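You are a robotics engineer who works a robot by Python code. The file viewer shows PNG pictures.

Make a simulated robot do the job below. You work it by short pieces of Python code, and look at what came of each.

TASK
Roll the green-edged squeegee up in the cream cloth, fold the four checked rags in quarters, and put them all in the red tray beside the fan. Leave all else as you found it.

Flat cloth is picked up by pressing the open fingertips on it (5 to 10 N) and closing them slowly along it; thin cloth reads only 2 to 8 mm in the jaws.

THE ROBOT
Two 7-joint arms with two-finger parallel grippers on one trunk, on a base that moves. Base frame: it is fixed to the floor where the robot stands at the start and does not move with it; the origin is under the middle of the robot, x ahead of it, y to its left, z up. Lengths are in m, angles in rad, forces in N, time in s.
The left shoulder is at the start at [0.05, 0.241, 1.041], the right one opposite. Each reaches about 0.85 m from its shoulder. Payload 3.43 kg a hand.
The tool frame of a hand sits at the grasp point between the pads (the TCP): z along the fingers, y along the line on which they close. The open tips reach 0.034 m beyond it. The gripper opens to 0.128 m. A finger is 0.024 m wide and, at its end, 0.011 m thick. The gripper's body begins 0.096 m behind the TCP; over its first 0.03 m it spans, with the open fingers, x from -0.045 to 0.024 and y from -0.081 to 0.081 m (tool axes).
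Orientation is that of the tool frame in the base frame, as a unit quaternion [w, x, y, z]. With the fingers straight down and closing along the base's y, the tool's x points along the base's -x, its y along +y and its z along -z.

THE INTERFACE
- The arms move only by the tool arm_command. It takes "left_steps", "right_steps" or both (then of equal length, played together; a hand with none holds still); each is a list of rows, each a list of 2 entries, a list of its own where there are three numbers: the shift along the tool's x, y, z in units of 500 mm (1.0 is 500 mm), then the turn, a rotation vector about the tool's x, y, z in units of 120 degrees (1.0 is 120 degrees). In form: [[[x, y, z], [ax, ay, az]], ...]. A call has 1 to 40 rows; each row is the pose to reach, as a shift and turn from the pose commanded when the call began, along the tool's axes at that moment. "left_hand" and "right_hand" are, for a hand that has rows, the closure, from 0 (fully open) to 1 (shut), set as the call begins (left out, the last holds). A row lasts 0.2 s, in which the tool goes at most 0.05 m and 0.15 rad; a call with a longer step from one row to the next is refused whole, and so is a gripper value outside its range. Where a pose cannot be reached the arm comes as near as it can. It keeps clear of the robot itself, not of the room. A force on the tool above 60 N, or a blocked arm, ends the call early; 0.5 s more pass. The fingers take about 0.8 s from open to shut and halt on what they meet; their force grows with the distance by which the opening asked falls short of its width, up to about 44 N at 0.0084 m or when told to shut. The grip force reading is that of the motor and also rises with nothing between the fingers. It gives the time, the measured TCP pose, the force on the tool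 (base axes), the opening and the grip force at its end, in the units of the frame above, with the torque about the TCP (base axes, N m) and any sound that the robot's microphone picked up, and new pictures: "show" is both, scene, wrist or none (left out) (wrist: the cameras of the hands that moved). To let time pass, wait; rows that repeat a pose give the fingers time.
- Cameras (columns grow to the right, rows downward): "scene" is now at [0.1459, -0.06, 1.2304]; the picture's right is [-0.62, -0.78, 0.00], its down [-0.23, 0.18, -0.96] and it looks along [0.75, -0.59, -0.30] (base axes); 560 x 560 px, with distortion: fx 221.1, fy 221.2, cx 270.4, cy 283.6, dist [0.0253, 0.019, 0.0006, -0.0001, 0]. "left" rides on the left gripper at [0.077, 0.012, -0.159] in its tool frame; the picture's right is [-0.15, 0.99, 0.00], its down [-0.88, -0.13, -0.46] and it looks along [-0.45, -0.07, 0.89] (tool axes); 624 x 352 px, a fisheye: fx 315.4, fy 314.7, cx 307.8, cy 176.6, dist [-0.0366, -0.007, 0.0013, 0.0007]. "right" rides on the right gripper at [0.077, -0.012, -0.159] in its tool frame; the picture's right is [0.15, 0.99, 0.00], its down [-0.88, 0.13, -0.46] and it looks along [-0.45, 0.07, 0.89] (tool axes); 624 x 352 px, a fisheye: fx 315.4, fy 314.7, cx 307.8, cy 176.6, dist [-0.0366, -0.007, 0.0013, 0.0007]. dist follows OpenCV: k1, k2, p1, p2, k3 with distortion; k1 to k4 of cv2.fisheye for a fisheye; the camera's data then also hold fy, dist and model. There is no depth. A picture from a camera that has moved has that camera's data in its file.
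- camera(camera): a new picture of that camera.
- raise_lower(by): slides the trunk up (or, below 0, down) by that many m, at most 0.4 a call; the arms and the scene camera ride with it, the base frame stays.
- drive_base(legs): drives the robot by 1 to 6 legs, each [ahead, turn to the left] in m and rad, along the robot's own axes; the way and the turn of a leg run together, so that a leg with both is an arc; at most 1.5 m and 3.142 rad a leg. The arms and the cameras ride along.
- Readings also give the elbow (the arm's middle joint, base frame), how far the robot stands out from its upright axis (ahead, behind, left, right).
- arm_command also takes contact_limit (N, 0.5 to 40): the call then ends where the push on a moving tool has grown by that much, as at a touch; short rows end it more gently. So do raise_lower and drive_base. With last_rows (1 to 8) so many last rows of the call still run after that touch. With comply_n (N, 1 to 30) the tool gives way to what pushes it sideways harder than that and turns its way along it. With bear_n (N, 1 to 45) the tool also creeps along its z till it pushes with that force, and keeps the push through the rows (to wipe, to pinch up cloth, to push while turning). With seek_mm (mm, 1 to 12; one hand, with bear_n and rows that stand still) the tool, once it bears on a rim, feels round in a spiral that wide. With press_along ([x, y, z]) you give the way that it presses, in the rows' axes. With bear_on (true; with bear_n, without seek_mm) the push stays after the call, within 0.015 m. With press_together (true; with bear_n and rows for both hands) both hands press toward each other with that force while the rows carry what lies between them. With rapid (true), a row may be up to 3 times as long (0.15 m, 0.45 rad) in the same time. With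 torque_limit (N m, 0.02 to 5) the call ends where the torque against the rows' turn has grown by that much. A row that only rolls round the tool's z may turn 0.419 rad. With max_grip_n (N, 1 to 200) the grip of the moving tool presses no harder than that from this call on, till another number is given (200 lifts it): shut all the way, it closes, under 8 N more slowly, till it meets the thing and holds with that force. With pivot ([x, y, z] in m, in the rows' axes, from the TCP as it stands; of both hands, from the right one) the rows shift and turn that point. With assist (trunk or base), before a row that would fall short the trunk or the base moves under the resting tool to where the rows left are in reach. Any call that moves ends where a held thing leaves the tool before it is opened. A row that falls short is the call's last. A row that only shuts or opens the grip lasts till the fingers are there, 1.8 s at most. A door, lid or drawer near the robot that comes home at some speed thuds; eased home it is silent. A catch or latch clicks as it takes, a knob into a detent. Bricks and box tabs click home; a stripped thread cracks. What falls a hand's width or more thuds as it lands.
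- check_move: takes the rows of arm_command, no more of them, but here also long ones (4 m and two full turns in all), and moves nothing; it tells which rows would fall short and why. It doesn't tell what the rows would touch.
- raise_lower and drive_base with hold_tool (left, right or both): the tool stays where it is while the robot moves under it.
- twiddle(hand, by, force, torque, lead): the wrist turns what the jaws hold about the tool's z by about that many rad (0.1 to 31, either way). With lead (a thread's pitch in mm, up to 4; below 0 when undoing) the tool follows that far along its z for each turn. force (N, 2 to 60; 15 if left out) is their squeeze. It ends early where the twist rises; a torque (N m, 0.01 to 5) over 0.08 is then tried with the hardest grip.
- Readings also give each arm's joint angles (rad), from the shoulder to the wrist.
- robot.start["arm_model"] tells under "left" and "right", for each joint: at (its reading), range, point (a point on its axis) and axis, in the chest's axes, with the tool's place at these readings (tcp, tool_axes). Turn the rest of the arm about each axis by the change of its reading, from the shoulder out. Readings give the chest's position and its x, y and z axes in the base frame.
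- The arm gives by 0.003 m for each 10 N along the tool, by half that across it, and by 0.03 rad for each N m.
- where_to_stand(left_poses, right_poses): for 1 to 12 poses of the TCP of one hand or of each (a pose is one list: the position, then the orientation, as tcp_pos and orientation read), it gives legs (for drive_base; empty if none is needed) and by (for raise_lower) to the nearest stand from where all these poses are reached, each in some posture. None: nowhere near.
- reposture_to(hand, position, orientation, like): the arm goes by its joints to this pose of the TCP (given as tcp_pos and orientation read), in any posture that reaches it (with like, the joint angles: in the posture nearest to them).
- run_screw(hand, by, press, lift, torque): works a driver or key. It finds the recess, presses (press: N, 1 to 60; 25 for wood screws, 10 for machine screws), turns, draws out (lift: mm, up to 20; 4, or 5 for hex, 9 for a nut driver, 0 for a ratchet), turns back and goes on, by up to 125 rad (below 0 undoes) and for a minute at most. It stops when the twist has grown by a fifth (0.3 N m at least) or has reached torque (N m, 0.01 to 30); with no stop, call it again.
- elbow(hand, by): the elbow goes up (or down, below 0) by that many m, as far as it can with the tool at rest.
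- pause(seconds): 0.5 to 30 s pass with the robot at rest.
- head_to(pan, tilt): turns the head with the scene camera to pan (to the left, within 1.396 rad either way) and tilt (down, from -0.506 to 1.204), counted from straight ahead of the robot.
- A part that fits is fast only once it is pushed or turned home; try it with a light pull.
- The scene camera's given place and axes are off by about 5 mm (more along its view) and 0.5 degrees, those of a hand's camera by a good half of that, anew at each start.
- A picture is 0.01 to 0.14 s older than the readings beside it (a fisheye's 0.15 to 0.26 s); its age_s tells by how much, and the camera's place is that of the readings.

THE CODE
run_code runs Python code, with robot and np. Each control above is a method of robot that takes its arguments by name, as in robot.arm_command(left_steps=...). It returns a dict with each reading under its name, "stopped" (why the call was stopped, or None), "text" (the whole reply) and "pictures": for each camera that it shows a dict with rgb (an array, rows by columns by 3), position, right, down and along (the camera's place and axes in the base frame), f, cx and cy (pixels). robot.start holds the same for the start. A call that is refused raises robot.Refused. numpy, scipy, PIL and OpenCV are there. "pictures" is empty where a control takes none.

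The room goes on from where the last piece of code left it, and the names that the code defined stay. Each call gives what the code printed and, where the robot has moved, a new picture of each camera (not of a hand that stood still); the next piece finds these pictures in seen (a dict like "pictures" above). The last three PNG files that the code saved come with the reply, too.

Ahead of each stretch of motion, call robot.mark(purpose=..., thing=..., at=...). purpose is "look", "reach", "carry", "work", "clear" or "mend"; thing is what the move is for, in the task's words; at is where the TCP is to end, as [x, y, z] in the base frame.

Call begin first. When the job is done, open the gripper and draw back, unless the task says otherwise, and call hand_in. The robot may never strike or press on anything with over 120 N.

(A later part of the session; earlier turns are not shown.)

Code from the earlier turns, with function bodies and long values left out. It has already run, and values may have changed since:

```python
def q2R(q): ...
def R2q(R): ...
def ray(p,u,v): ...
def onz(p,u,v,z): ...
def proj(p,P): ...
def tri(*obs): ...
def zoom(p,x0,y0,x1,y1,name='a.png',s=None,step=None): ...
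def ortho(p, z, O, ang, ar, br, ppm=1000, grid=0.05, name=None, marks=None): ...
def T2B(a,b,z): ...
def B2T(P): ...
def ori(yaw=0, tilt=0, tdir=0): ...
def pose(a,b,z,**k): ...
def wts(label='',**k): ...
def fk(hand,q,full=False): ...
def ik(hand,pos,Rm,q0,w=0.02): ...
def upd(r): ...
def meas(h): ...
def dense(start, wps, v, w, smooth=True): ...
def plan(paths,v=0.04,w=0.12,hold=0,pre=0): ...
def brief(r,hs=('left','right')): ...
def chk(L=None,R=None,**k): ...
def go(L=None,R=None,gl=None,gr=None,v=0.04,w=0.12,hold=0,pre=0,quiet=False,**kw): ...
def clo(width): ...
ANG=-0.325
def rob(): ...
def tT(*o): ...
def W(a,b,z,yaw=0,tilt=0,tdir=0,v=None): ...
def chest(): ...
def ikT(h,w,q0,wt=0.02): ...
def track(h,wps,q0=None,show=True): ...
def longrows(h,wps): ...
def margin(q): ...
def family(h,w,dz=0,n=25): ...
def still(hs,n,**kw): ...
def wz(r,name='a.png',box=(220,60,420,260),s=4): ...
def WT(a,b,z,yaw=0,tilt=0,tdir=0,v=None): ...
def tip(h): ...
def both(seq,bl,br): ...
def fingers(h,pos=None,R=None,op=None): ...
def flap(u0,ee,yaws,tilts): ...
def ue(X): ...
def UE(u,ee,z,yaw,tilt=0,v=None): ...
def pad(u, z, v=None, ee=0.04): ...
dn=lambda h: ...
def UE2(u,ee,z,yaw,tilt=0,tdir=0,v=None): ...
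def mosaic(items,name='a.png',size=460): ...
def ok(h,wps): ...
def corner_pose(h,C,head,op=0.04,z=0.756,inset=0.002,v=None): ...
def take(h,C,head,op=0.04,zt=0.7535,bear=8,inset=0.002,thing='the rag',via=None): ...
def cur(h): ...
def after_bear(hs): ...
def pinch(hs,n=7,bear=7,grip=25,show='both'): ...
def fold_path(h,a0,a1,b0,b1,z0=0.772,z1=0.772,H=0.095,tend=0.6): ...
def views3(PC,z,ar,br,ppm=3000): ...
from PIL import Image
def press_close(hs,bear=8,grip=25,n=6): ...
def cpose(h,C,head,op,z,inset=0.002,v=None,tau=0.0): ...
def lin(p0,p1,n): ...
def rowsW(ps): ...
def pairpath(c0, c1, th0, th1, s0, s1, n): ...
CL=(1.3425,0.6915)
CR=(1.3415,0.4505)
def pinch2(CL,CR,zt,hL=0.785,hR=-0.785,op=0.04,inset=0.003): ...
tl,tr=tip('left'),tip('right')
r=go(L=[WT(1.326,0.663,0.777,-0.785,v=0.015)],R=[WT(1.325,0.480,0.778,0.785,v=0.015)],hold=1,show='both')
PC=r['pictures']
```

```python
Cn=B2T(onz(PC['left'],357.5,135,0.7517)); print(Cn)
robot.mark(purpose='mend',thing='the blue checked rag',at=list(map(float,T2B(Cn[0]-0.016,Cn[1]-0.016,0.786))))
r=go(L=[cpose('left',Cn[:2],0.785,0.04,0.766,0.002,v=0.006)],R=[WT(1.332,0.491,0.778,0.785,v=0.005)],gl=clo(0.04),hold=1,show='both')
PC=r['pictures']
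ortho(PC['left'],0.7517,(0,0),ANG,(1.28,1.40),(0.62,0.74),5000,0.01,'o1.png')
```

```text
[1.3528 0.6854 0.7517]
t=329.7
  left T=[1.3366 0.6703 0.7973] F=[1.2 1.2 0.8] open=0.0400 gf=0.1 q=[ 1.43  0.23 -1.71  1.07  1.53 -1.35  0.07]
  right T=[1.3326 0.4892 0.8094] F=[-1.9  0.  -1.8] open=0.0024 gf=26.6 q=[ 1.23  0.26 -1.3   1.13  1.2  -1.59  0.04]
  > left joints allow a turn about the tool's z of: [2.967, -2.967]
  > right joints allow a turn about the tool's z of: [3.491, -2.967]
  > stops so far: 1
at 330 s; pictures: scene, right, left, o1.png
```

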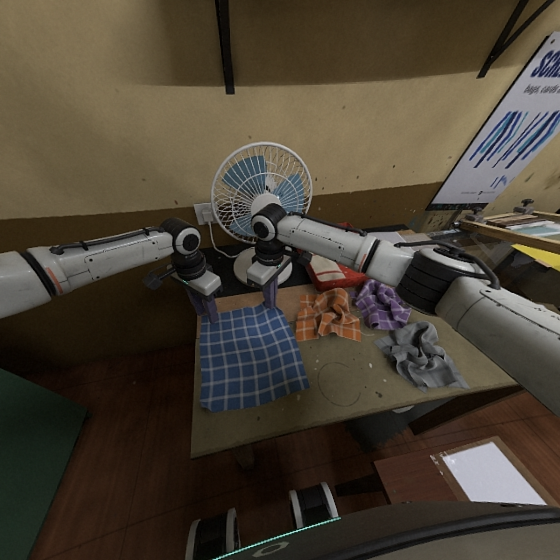

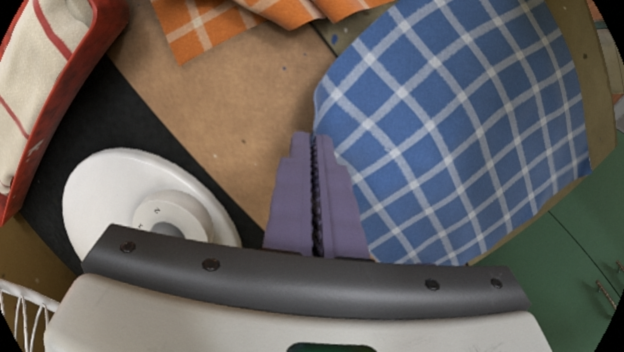

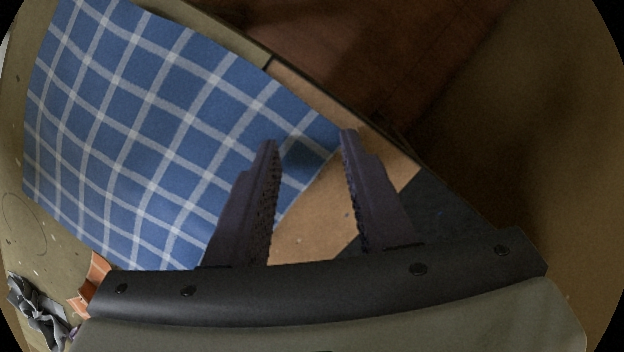

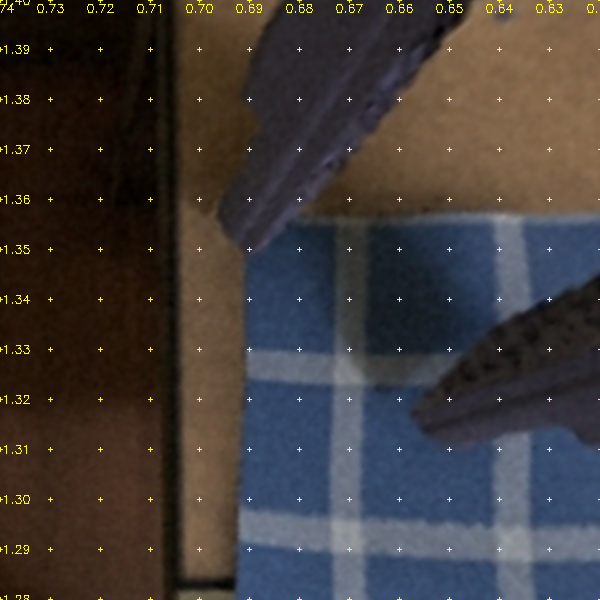

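```python
import dis
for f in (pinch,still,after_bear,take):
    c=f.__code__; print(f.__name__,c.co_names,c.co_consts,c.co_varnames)
dis.dis(pinch)
```

```text
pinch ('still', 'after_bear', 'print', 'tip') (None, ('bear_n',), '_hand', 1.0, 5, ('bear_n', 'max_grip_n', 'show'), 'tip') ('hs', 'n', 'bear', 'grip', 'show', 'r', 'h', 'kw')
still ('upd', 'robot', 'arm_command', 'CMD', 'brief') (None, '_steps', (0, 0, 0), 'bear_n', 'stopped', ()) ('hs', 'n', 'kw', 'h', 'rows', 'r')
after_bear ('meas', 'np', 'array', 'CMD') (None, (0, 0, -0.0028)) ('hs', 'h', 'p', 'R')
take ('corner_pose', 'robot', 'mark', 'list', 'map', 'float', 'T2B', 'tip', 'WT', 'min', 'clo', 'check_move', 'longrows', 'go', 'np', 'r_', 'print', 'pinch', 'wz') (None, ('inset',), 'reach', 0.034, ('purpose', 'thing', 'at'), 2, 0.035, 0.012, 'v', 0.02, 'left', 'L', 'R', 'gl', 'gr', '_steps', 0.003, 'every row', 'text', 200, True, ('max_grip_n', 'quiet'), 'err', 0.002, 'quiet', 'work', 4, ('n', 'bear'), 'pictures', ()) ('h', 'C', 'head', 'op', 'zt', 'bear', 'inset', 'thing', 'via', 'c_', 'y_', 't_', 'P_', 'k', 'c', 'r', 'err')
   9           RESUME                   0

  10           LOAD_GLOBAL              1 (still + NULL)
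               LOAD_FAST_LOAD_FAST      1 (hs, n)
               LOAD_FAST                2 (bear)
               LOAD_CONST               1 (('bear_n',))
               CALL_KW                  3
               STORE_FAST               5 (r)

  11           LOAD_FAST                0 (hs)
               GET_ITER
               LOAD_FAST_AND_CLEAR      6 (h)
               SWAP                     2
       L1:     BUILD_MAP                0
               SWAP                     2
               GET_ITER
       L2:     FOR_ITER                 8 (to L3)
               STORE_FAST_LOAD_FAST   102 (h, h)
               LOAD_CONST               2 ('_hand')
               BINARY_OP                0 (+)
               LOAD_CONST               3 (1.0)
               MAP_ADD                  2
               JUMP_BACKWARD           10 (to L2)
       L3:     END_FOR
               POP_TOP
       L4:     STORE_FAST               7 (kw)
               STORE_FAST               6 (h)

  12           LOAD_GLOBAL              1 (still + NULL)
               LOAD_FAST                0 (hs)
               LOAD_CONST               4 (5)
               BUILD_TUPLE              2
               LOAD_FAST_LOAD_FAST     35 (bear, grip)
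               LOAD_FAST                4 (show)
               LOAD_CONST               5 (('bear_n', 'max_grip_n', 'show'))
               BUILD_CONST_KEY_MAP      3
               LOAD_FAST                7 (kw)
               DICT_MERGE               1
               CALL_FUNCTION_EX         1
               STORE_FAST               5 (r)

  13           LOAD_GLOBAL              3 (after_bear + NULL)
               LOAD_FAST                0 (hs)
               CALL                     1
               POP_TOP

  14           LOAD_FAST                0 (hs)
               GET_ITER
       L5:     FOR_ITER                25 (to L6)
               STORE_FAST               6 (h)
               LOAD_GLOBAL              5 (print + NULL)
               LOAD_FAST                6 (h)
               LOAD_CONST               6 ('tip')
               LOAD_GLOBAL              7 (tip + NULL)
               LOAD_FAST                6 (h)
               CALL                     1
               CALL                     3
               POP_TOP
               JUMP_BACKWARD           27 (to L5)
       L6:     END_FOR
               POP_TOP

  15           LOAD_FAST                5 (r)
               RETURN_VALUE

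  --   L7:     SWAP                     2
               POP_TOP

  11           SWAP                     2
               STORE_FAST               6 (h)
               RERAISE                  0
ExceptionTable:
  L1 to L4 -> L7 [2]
at 330 s; pictures: none, as the robot has not moved
```

```python
CL=(1.3565,0.6905)
r=go(L=[cpose('left',CL,0.785,0.04,0.754,0.003,v=0.012)],quiet=True)
r=pinch(['left'],4,8,25)
PC=r['pictures']
wz(PC,'a.png',box=(200,30,440,260),s=3)
ortho(PC['scene'],0.755,(0,0),ANG,(1.0,1.42),(0.36,0.76),2200,0.05,'o0.png')
```

```text
t=331.5
  left T=[1.3388 0.6742 0.7859] F=[-0.9  0.5  8.6] open=0.0400 gf=0.2 q=[ 1.4   0.22 -1.71  1.04  1.52 -1.34  0.05]
  > left joints allow a turn about the tool's z of: [2.967, -2.967]
  > stops so far: 1
t=337.5
  left T=[1.3397 0.6738 0.7862] F=[0.3 1.2 8.3] open=0.0000 gf=2.3 q=[ 1.4   0.22 -1.7   1.03  1.51 -1.34  0.05]
  > left joints allow a turn about the tool's z of: [2.967, -2.967]
  > stops so far: 1
left tip [1.3397 0.6739 0.7522]
at 338 s; pictures: scene, left, a.png, o0.png
```

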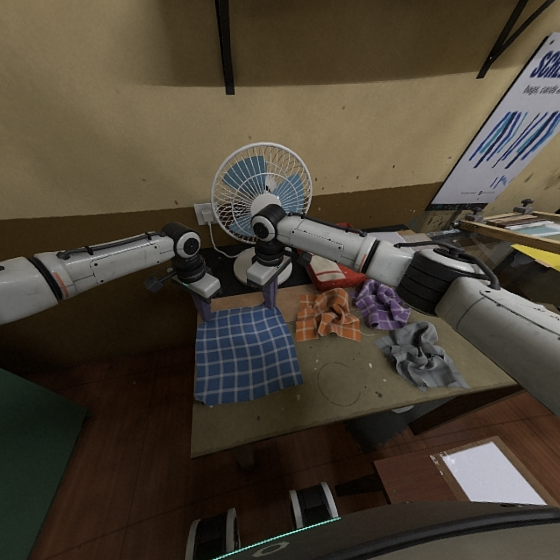

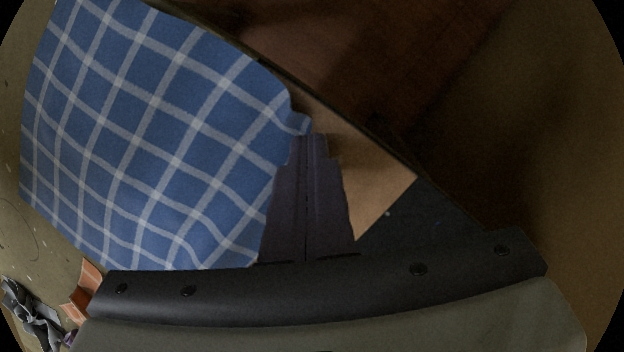

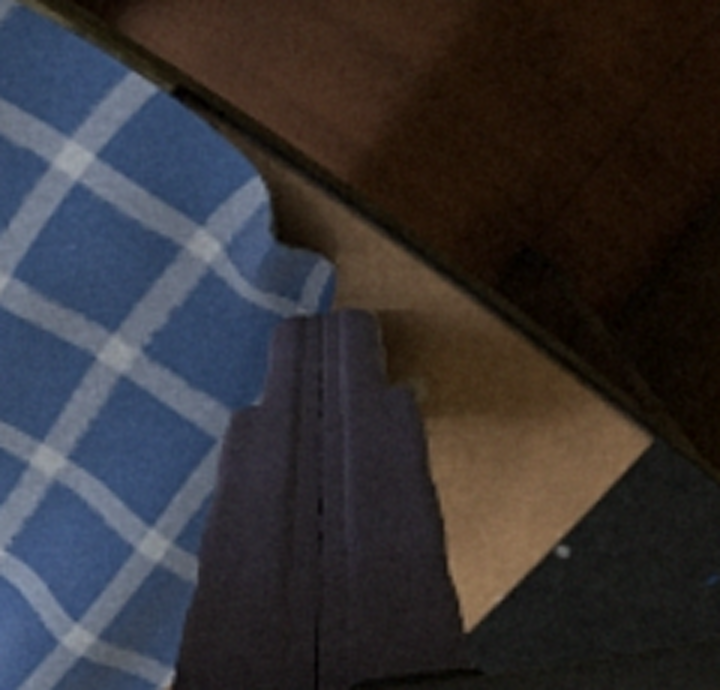

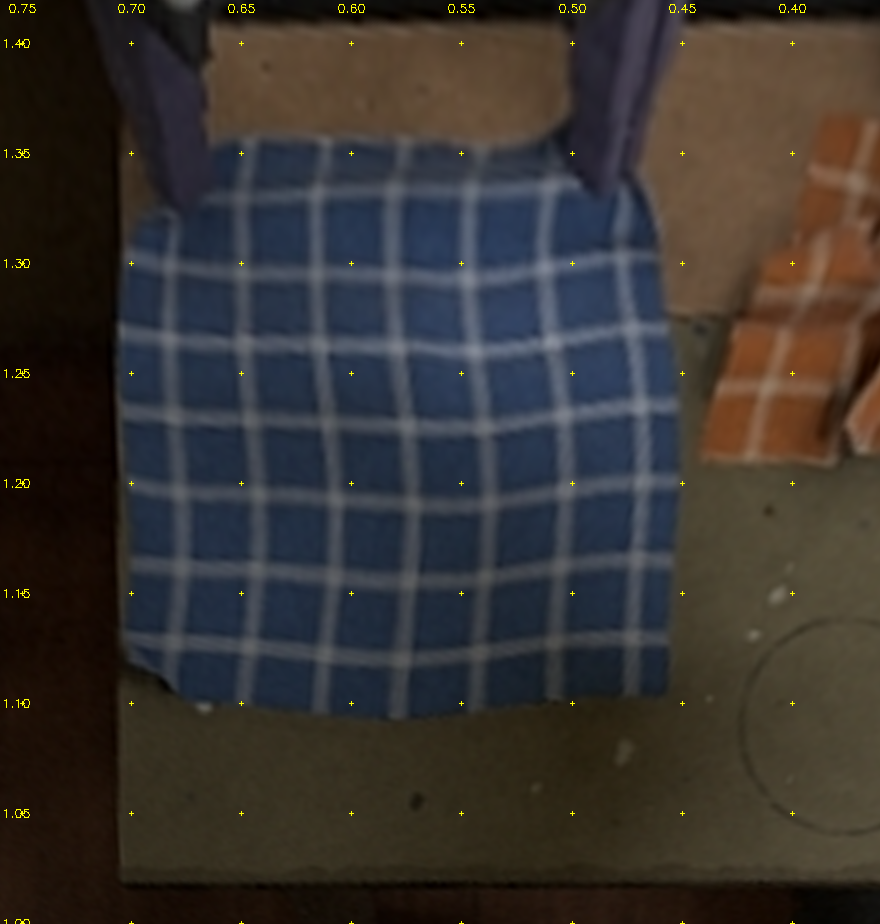

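```python
import cv2
def bright(name,g=1.8):
    im=np.array(Image.open(name).convert('RGB')).astype(float)/255
    Image.fromarray((np.clip(im,0,1)**(1/g)*255).astype(np.uint8)).save(name)
zoom(PC['left'],265,85,355,185,'a.png',s=10,step=10); bright('a.png')
zoom(PC['scene'],188,295,228,335,'b.png',s=22,step=10); bright('b.png',1.5)
r=robot.camera(camera='right'); zoom(r['pictures']['right'],270,85,360,185,'c.png',s=10,step=10)
```

```text
at 338 s; pictures: a.png, b.png, c.png
```

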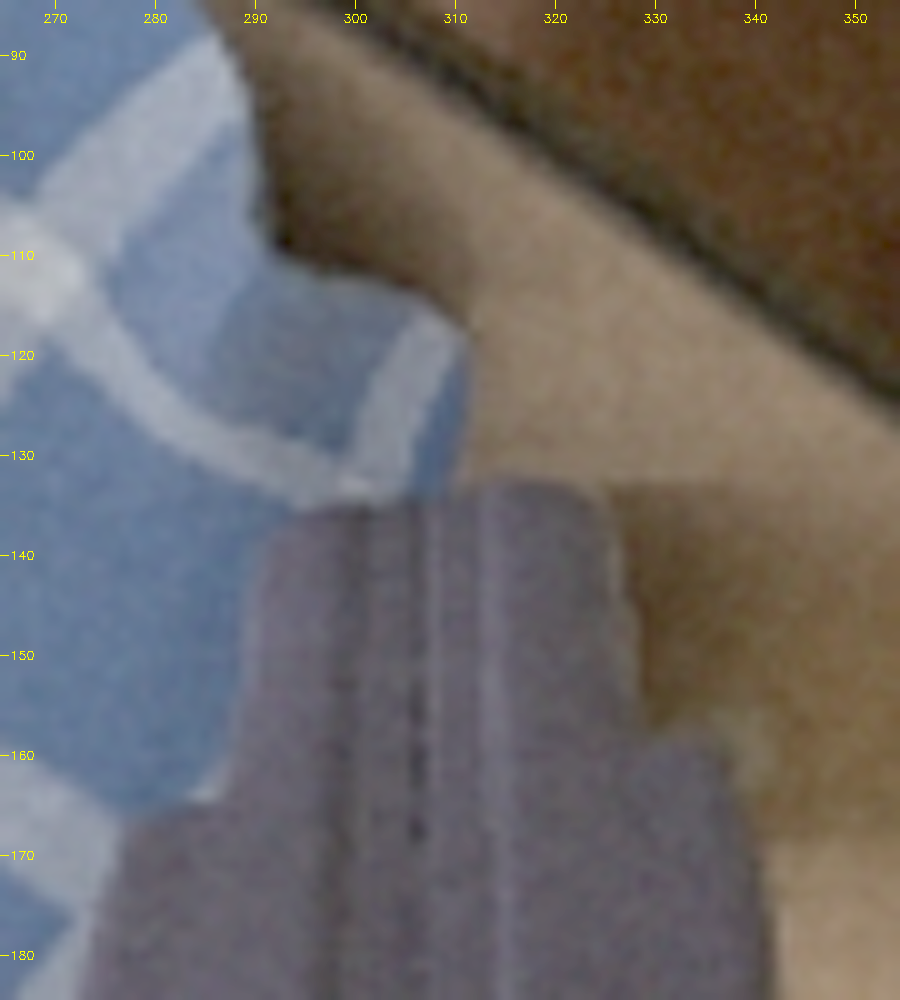

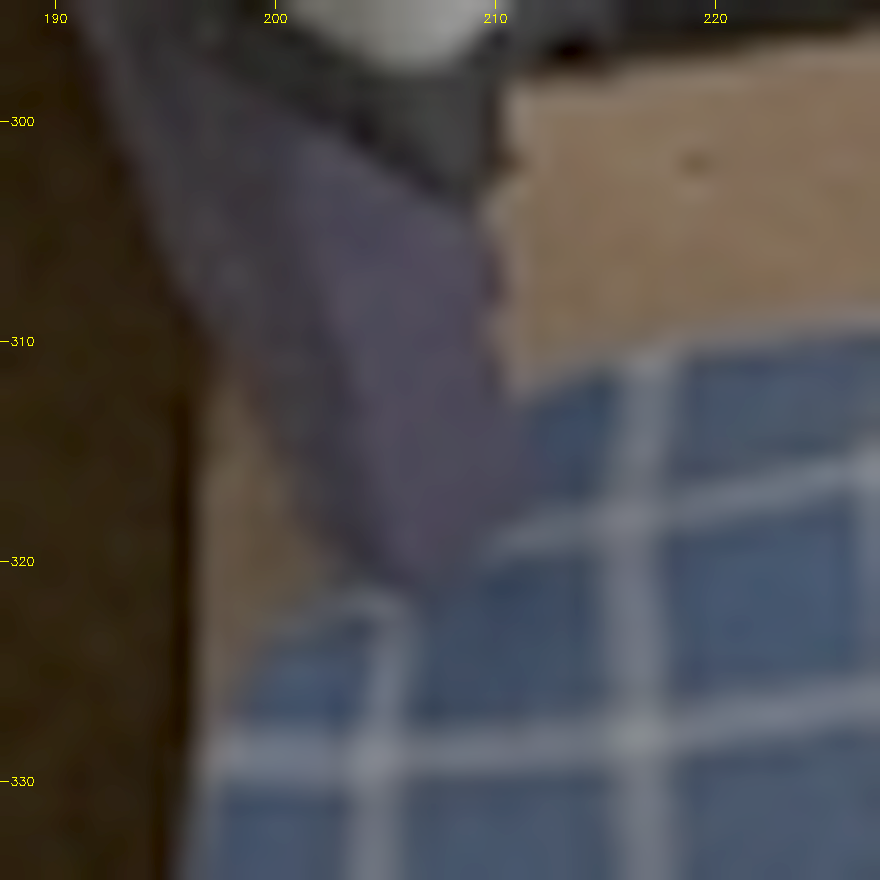

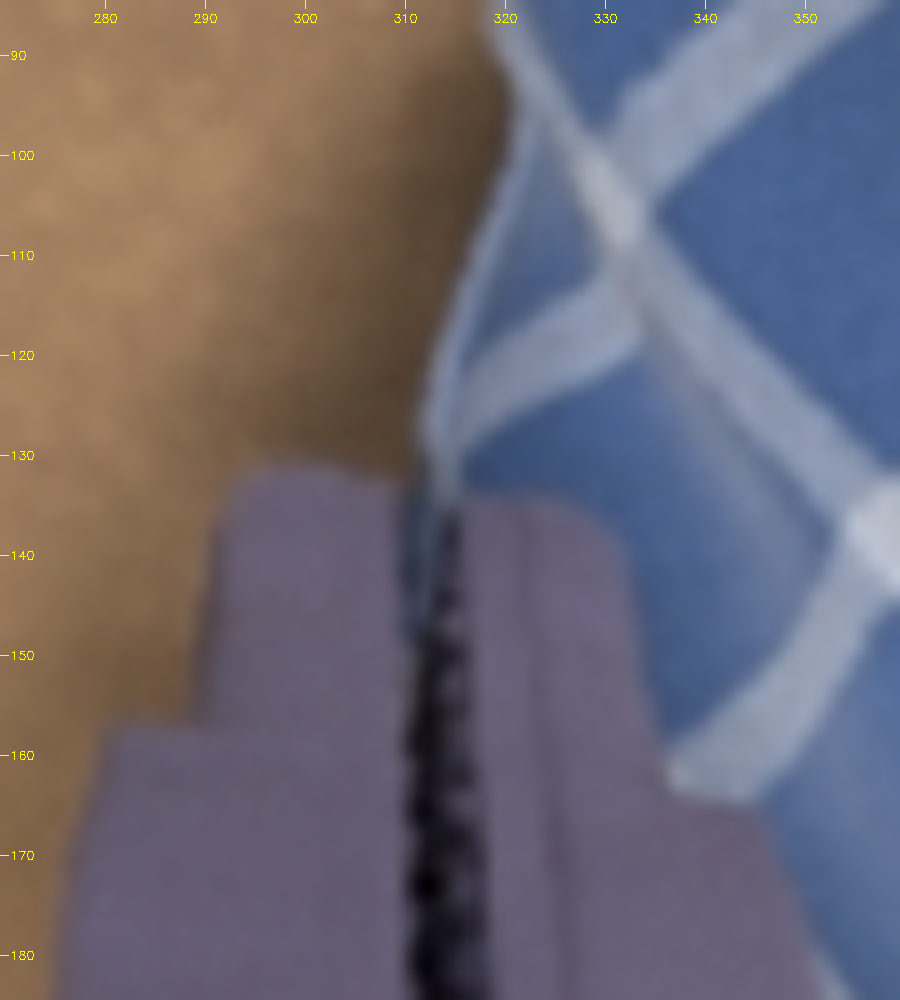

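```python
tl,tr=tip('left'),tip('right')
r=go(L=[WT(1.322,0.661,tl[2]-0.002,-0.785,v=0.011)],R=[WT(tr[0]-0.012,tr[1]-0.012,0.776,0.785,v=0.009)],quiet=True)
r=go(L=[WT(1.322,0.661,0.768,-0.785,v=0.02)],quiet=True)
r=go(L=[cpose('left',(1.352,0.69),0.785,0.056,0.768,0.004,v=0.005)],gl=clo(0.056),max_grip_n=200,hold=2,show='both')
PC=r['pictures']
ortho(PC['left'],0.7517,(0,0),ANG,(1.28,1.40),(0.62,0.74),5000,0.01,'o1.png')
```

```text
t=340.1
  left T=[1.3287 0.6677 0.8008] F=[0.  0.6 0.7] open=0.0563 gf=0.0 q=[ 1.42  0.24 -1.69  1.11  1.51 -1.38  0.1 ]
  > left joints allow a turn about the tool's z of: [2.967, -2.793]
  > stops so far: 1
at 340 s; pictures: scene, right, left, o1.png
```

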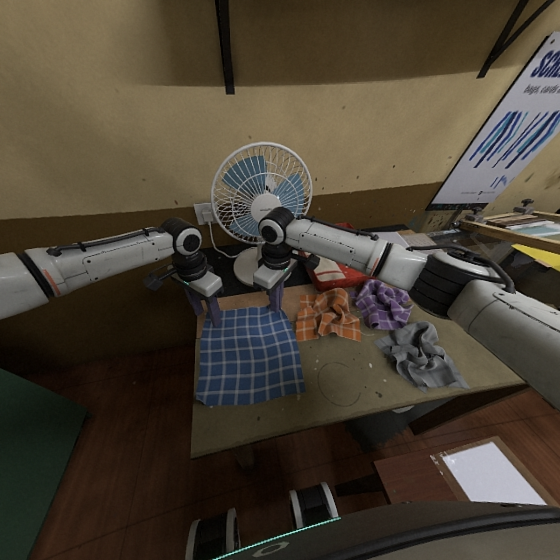

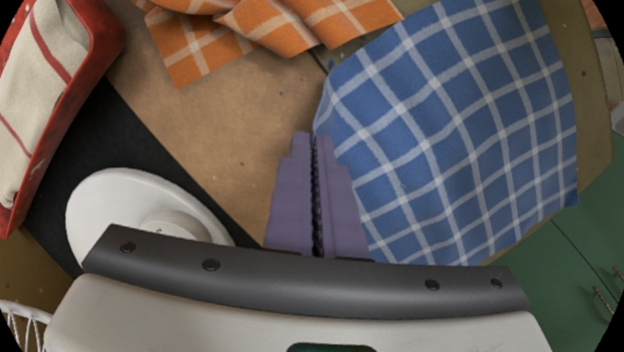

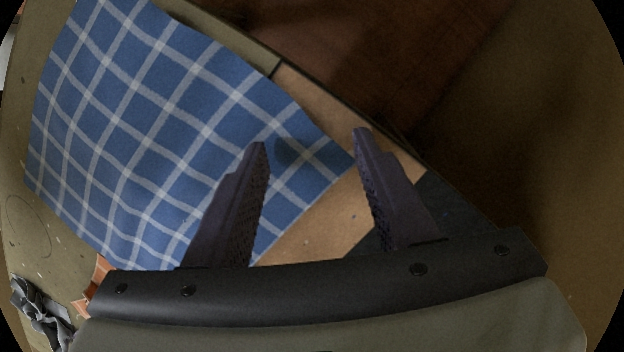

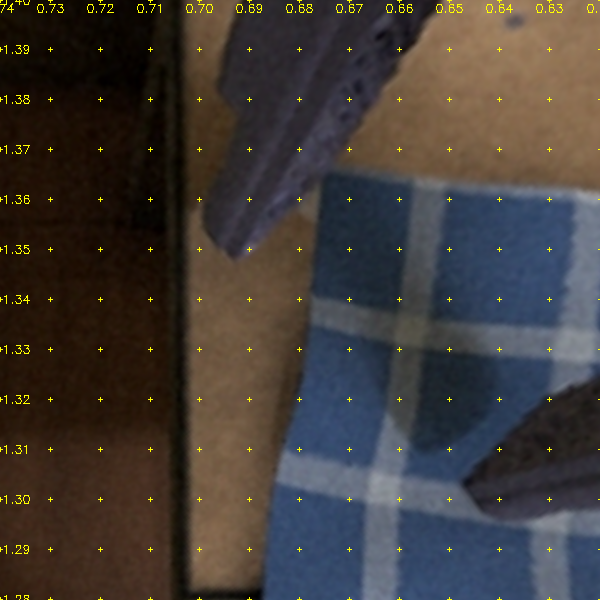

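```python
CL=(1.366,0.6755)
r=go(L=[cpose('left',CL,0.74,0.056,0.766,0.004,v=0.012),cpose('left',CL,0.74,0.056,0.754,0.004,v=0.012)],quiet=True)
r=still(['left'],3,bear_n=7); after_bear(['left'])
r=go(R=[WT(1.335,0.487,0.774,0.785,v=0.012)],quiet=True)
r=still(['left'],5,bear_n=7,max_grip_n=30,left_hand=1.0,show='both'); after_bear(['left'])
print(tip('left'),tip('right'))
PC=r['pictures']
wz(PC,'a.png',box=(200,30,440,260),s=3)
ortho(PC['scene'],0.755,(0,0),ANG,(1.0,1.42),(0.36,0.76),2200,0.05,'o0.png')
```

```text
t=341.9
  left T=[1.3413 0.6538 0.7859] F=[-0.4  2.5  8.3] open=0.0563 gf=0.0 q=[ 1.39  0.16 -1.68  0.97  1.5  -1.36 -0.  ]
  > left joints allow a turn about the tool's z of: [2.967, -2.967]
  > stops so far: 1
t=347.5
  left T=[1.3419 0.6539 0.786 ] F=[2.3 1.1 4.8] open=0.0099 gf=26.9 q=[ 1.38  0.16 -1.67  0.97  1.49 -1.36 -0.01]
  > left joints allow a turn about the tool's z of: [2.967, -2.967]
  > stops so far: 1
[1.3418 0.6538 0.752 ] [1.3351 0.4853 0.7714]
at 348 s; pictures: scene, right, left, a.png, o0.png
```

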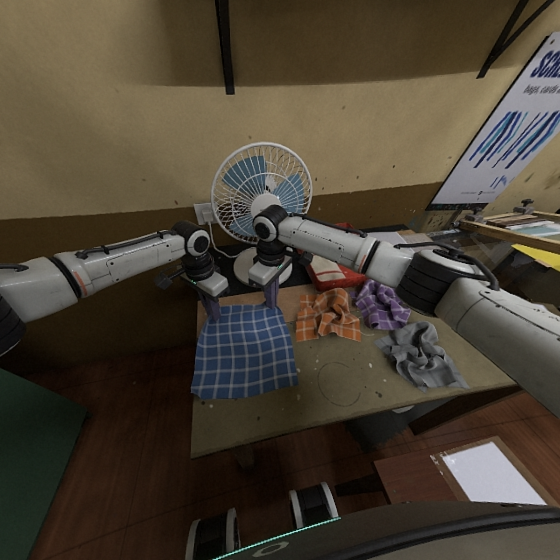

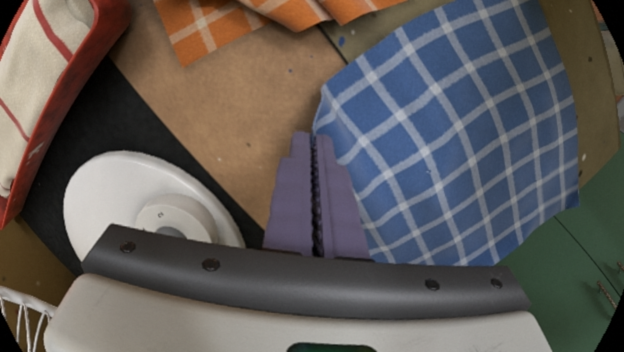

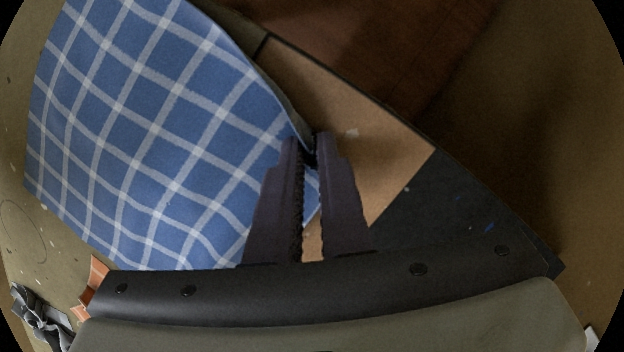

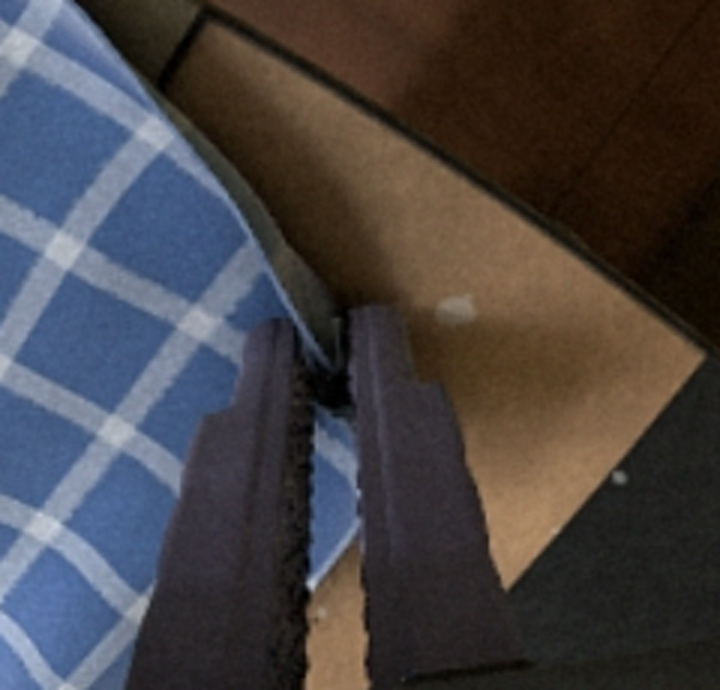

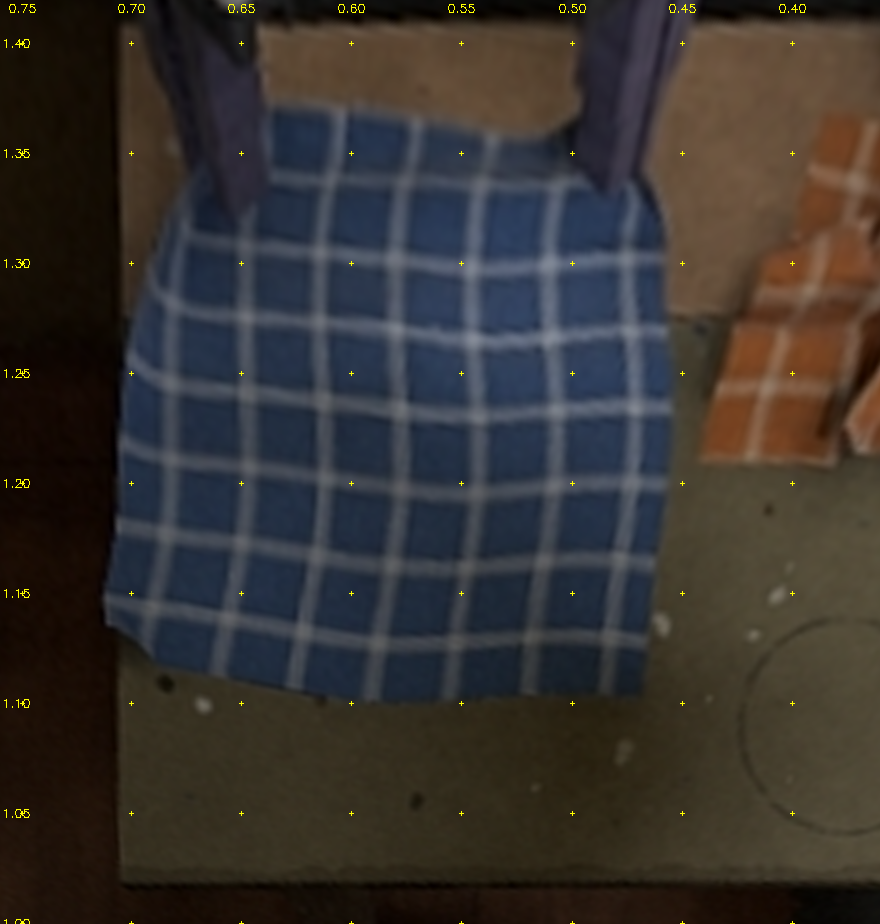

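```python
from scipy.spatial.transform import Rotation as Ro
def descr(wp):
    p,R=wp[0],wp[1]; M=Ro.from_rotvec([0,0,-ANG]).as_matrix()@R.as_matrix()
    t=B2T(p+R.apply([0,0,0.034])); return np.round(t,3), 'z',np.round(M[:,2],2),'x',np.round(M[:,0],2),'y',np.round(M[:,1],2)
for w in fold_path('right',1.335,1.14,0.486,0.497,0.772,0.772,0.06,0.55): print(descr(w))
print(descr(WT(1.14,0.497,0.772,2.2,0.55,0.63)))
```

```text
(array([1.326, 0.488, 0.794]), 'z', array([-0.11,  0.19, -0.98]), 'x', array([-0.59, -0.8 , -0.09]), 'y', array([-0.8 ,  0.56,  0.2 ]))
(array([1.3  , 0.489, 0.808]), 'z', array([-0.14,  0.41, -0.9 ]), 'x', array([-0.41, -0.85, -0.32]), 'y', array([-0.9 ,  0.33,  0.29]))
(array([1.238, 0.492, 0.815]), 'z', array([-0.  ,  0.61, -0.8 ]), 'x', array([ 0.  , -0.8 , -0.61]), 'y', array([-1., -0.,  0.]))
(array([1.182, 0.494, 0.81 ]), 'z', array([ 0.19,  0.57, -0.8 ]), 'x', array([ 0.37, -0.79, -0.48]), 'y', array([-0.91, -0.21, -0.37]))
(array([1.149, 0.495, 0.794]), 'z', array([ 0.32,  0.47, -0.83]), 'x', array([ 0.6 , -0.77, -0.2 ]), 'y', array([-0.73, -0.43, -0.53]))
(array([1.14 , 0.497, 0.772]), 'z', array([ 0.37,  0.37, -0.85]), 'x', array([ 0.71, -0.71,  0.  ]), 'y', array([-0.6 , -0.6 , -0.52]))
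(array([1.14 , 0.497, 0.772]), 'z', array([ 0.42,  0.31, -0.85]), 'x', array([ 0.59, -0.81, -0.  ]), 'y', array([-0.69, -0.5 , -0.52]))
at 348 s; pictures: none, as the robot has not moved
```

```python
Lw=fold_path('left',1.342,1.170,0.654,0.668,0.772,0.772,0.07,0.55)
Rw=fold_path('right',1.335,1.145,0.486,0.497,0.772,0.772,0.07,0.55)
Lw0=[WT(1.342,0.654,0.773,-0.82,v=0.02)]; 
print(chk(L=Lw0+Lw,R=Rw)['text'])
robot.mark(purpose='work',thing='the blue checked rag',at=list(map(float,T2B(1.135,0.487,0.80))))
r=go(L=Lw0,quiet=True)
r=go(L=Lw[:5],R=Rw[:5],v=0.025,hold=1,show='both')
PC=r['pictures']; print(tip('left'),tip('right'))
ortho(PC['scene'],0.757,(0,0),ANG,(1.04,1.34),(0.42,0.76),3000,0.02,'o0.png')
ortho(PC['left'],0.757,(0,0),ANG,(1.04,1.34),(0.42,0.76),2400,0.02,'o1.png')
ortho(PC['right'],0.757,(0,0),ANG,(1.04,1.34),(0.42,0.76),2400,0.02,'o2.png')
```

```text
21 rows: every row is in reach
every row is in reach
t=353.0
  left T=[1.1668 0.6814 0.826 ] F=[ 2.4 -0.4  0.3] open=0.0031 gf=25.2 q=[ 1.07  0.97 -1.49  2.27  0.91 -0.94 -0.78]
  right T=[1.1435 0.4788 0.8248] F=[-0.7 -1.2 -0.8] open=0.0024 gf=26.6 q=[ 0.66  0.99 -1.09  2.34  0.87 -1.09 -0.93]
  > left joints allow a turn about the tool's z of: [3.142, -4.712]
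  > right joints allow a turn about the tool's z of: [4.887, -2.269]
  > stops so far: 1
[1.1776 0.6658 0.7978] [1.1541 0.4943 0.7965]
at 353 s; pictures: scene, right, left, o0.png, o1.png, o2.png
```

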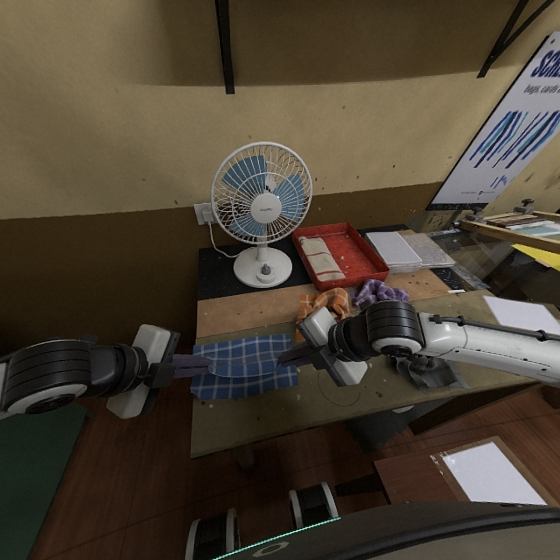

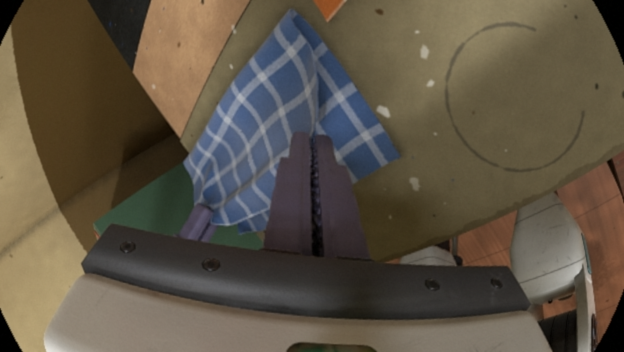

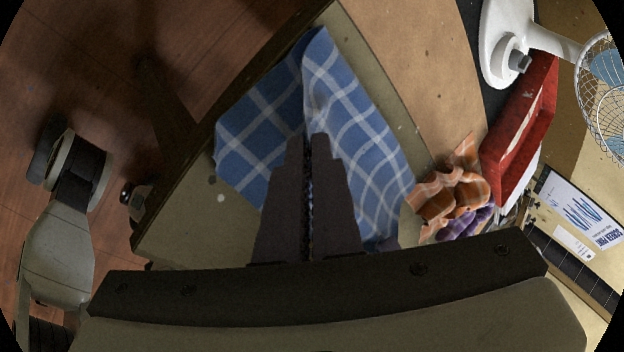

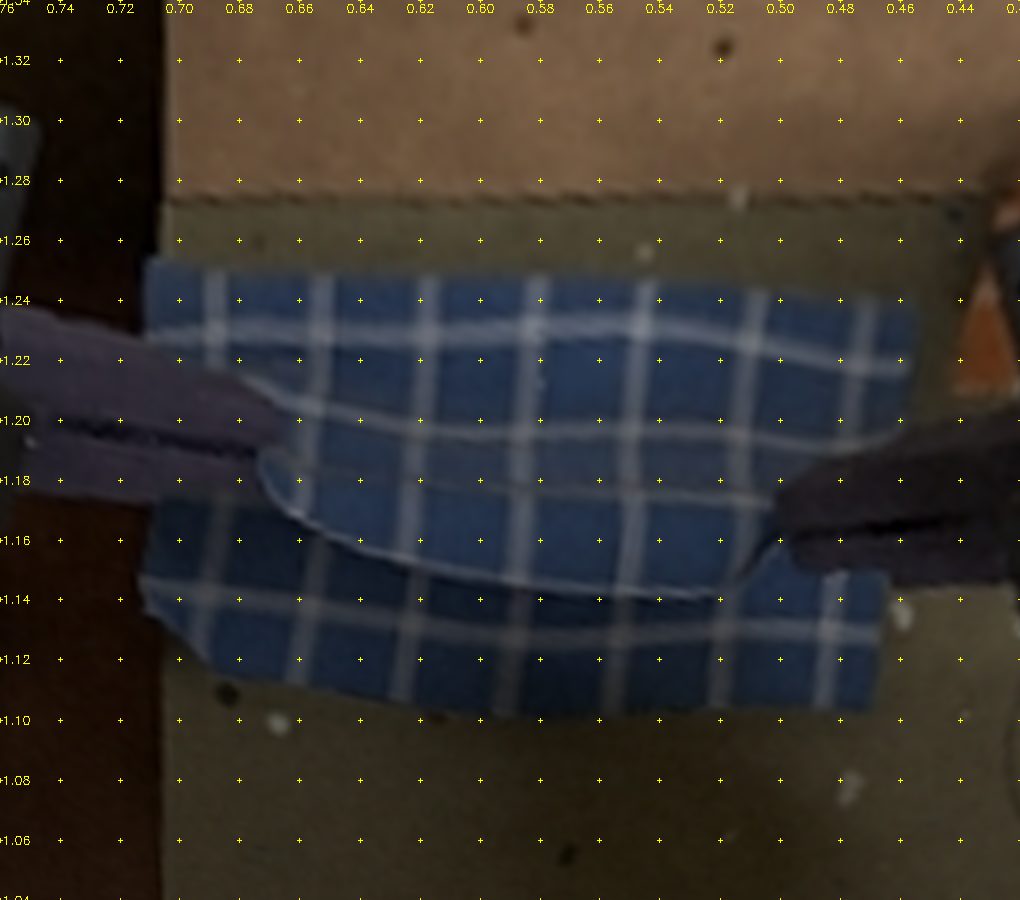

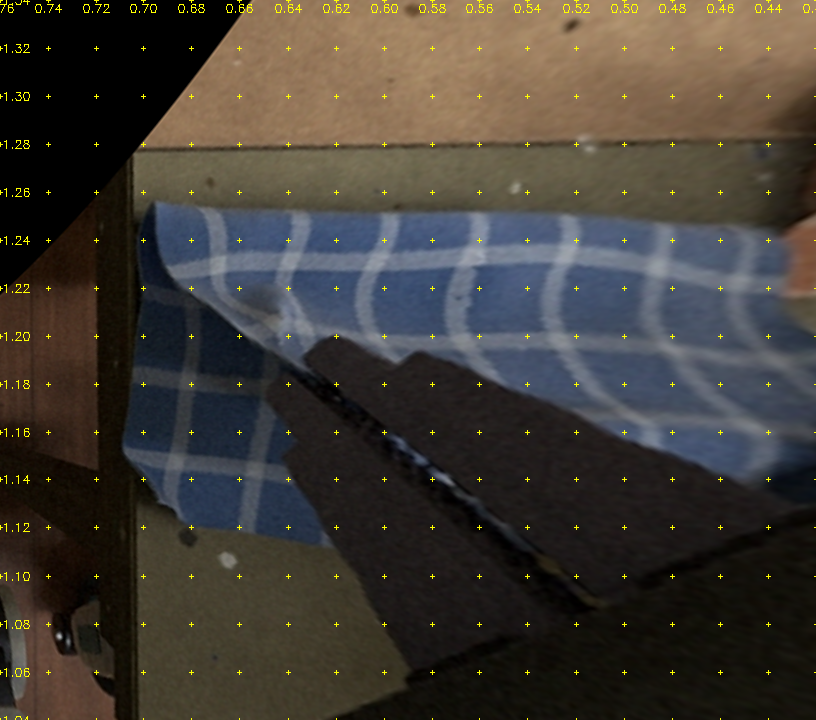

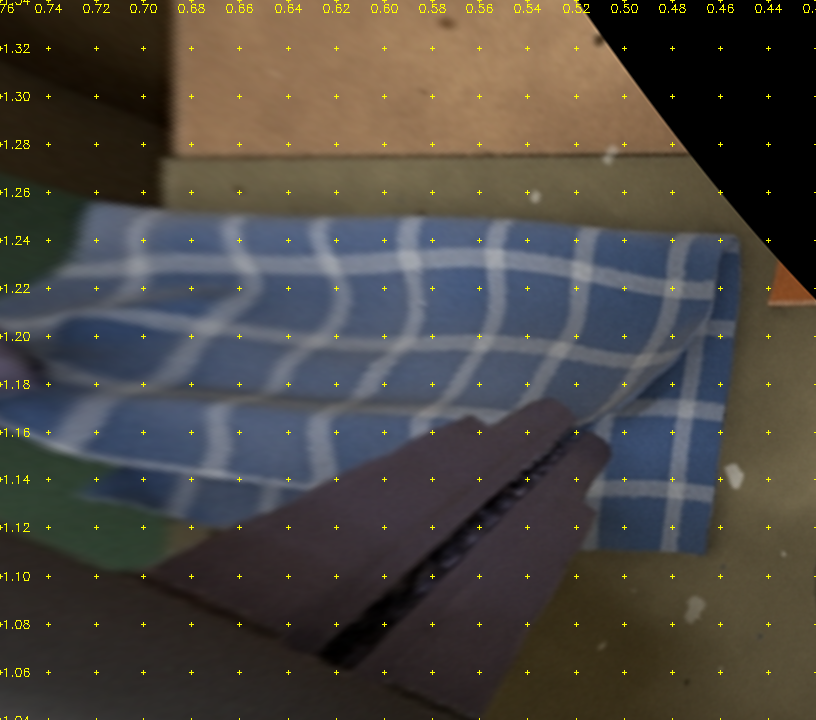

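```python
Lf=WT(1.159,0.668,0.771,-2.356,0.55,-0.785,v=0.015); Rf=WT(1.140,0.496,0.771,2.356,0.55,0.785,v=0.015)
r=go(L=[Lf],R=[Rf],hold=1,show='both')
PC=r['pictures']; print(tip('left'),tip('right'))
ortho(PC['scene'],0.76,(0,0),ANG,(1.04,1.34),(0.42,0.76),3000,0.02,'o0.png')
wz(PC,'a.png',box=(180,0,440,260),s=3)
```

```text
t=354.0
  left T=[1.1459 0.68   0.7994] F=[ 0.3 -1.5  2.3] open=0.0031 gf=25.3 q=[ 1.02  0.91 -1.58  2.33  0.64 -1.07 -0.79]
  right T=[1.1278 0.4831 0.7987] F=[-0.4  0.2  0.2] open=0.0024 gf=27.0 q=[ 0.64  0.92 -1.2   2.38  0.62 -1.21 -0.99]
  > left joints allow a turn about the tool's z of: [2.967, -4.887]
  > right joints allow a turn about the tool's z of: [4.363, -2.967]
  > stops so far: 1
[1.1586 0.6675 0.7704] [1.1401 0.4953 0.7695]
at 354 s; pictures: scene, right, left, o0.png, a.png
```

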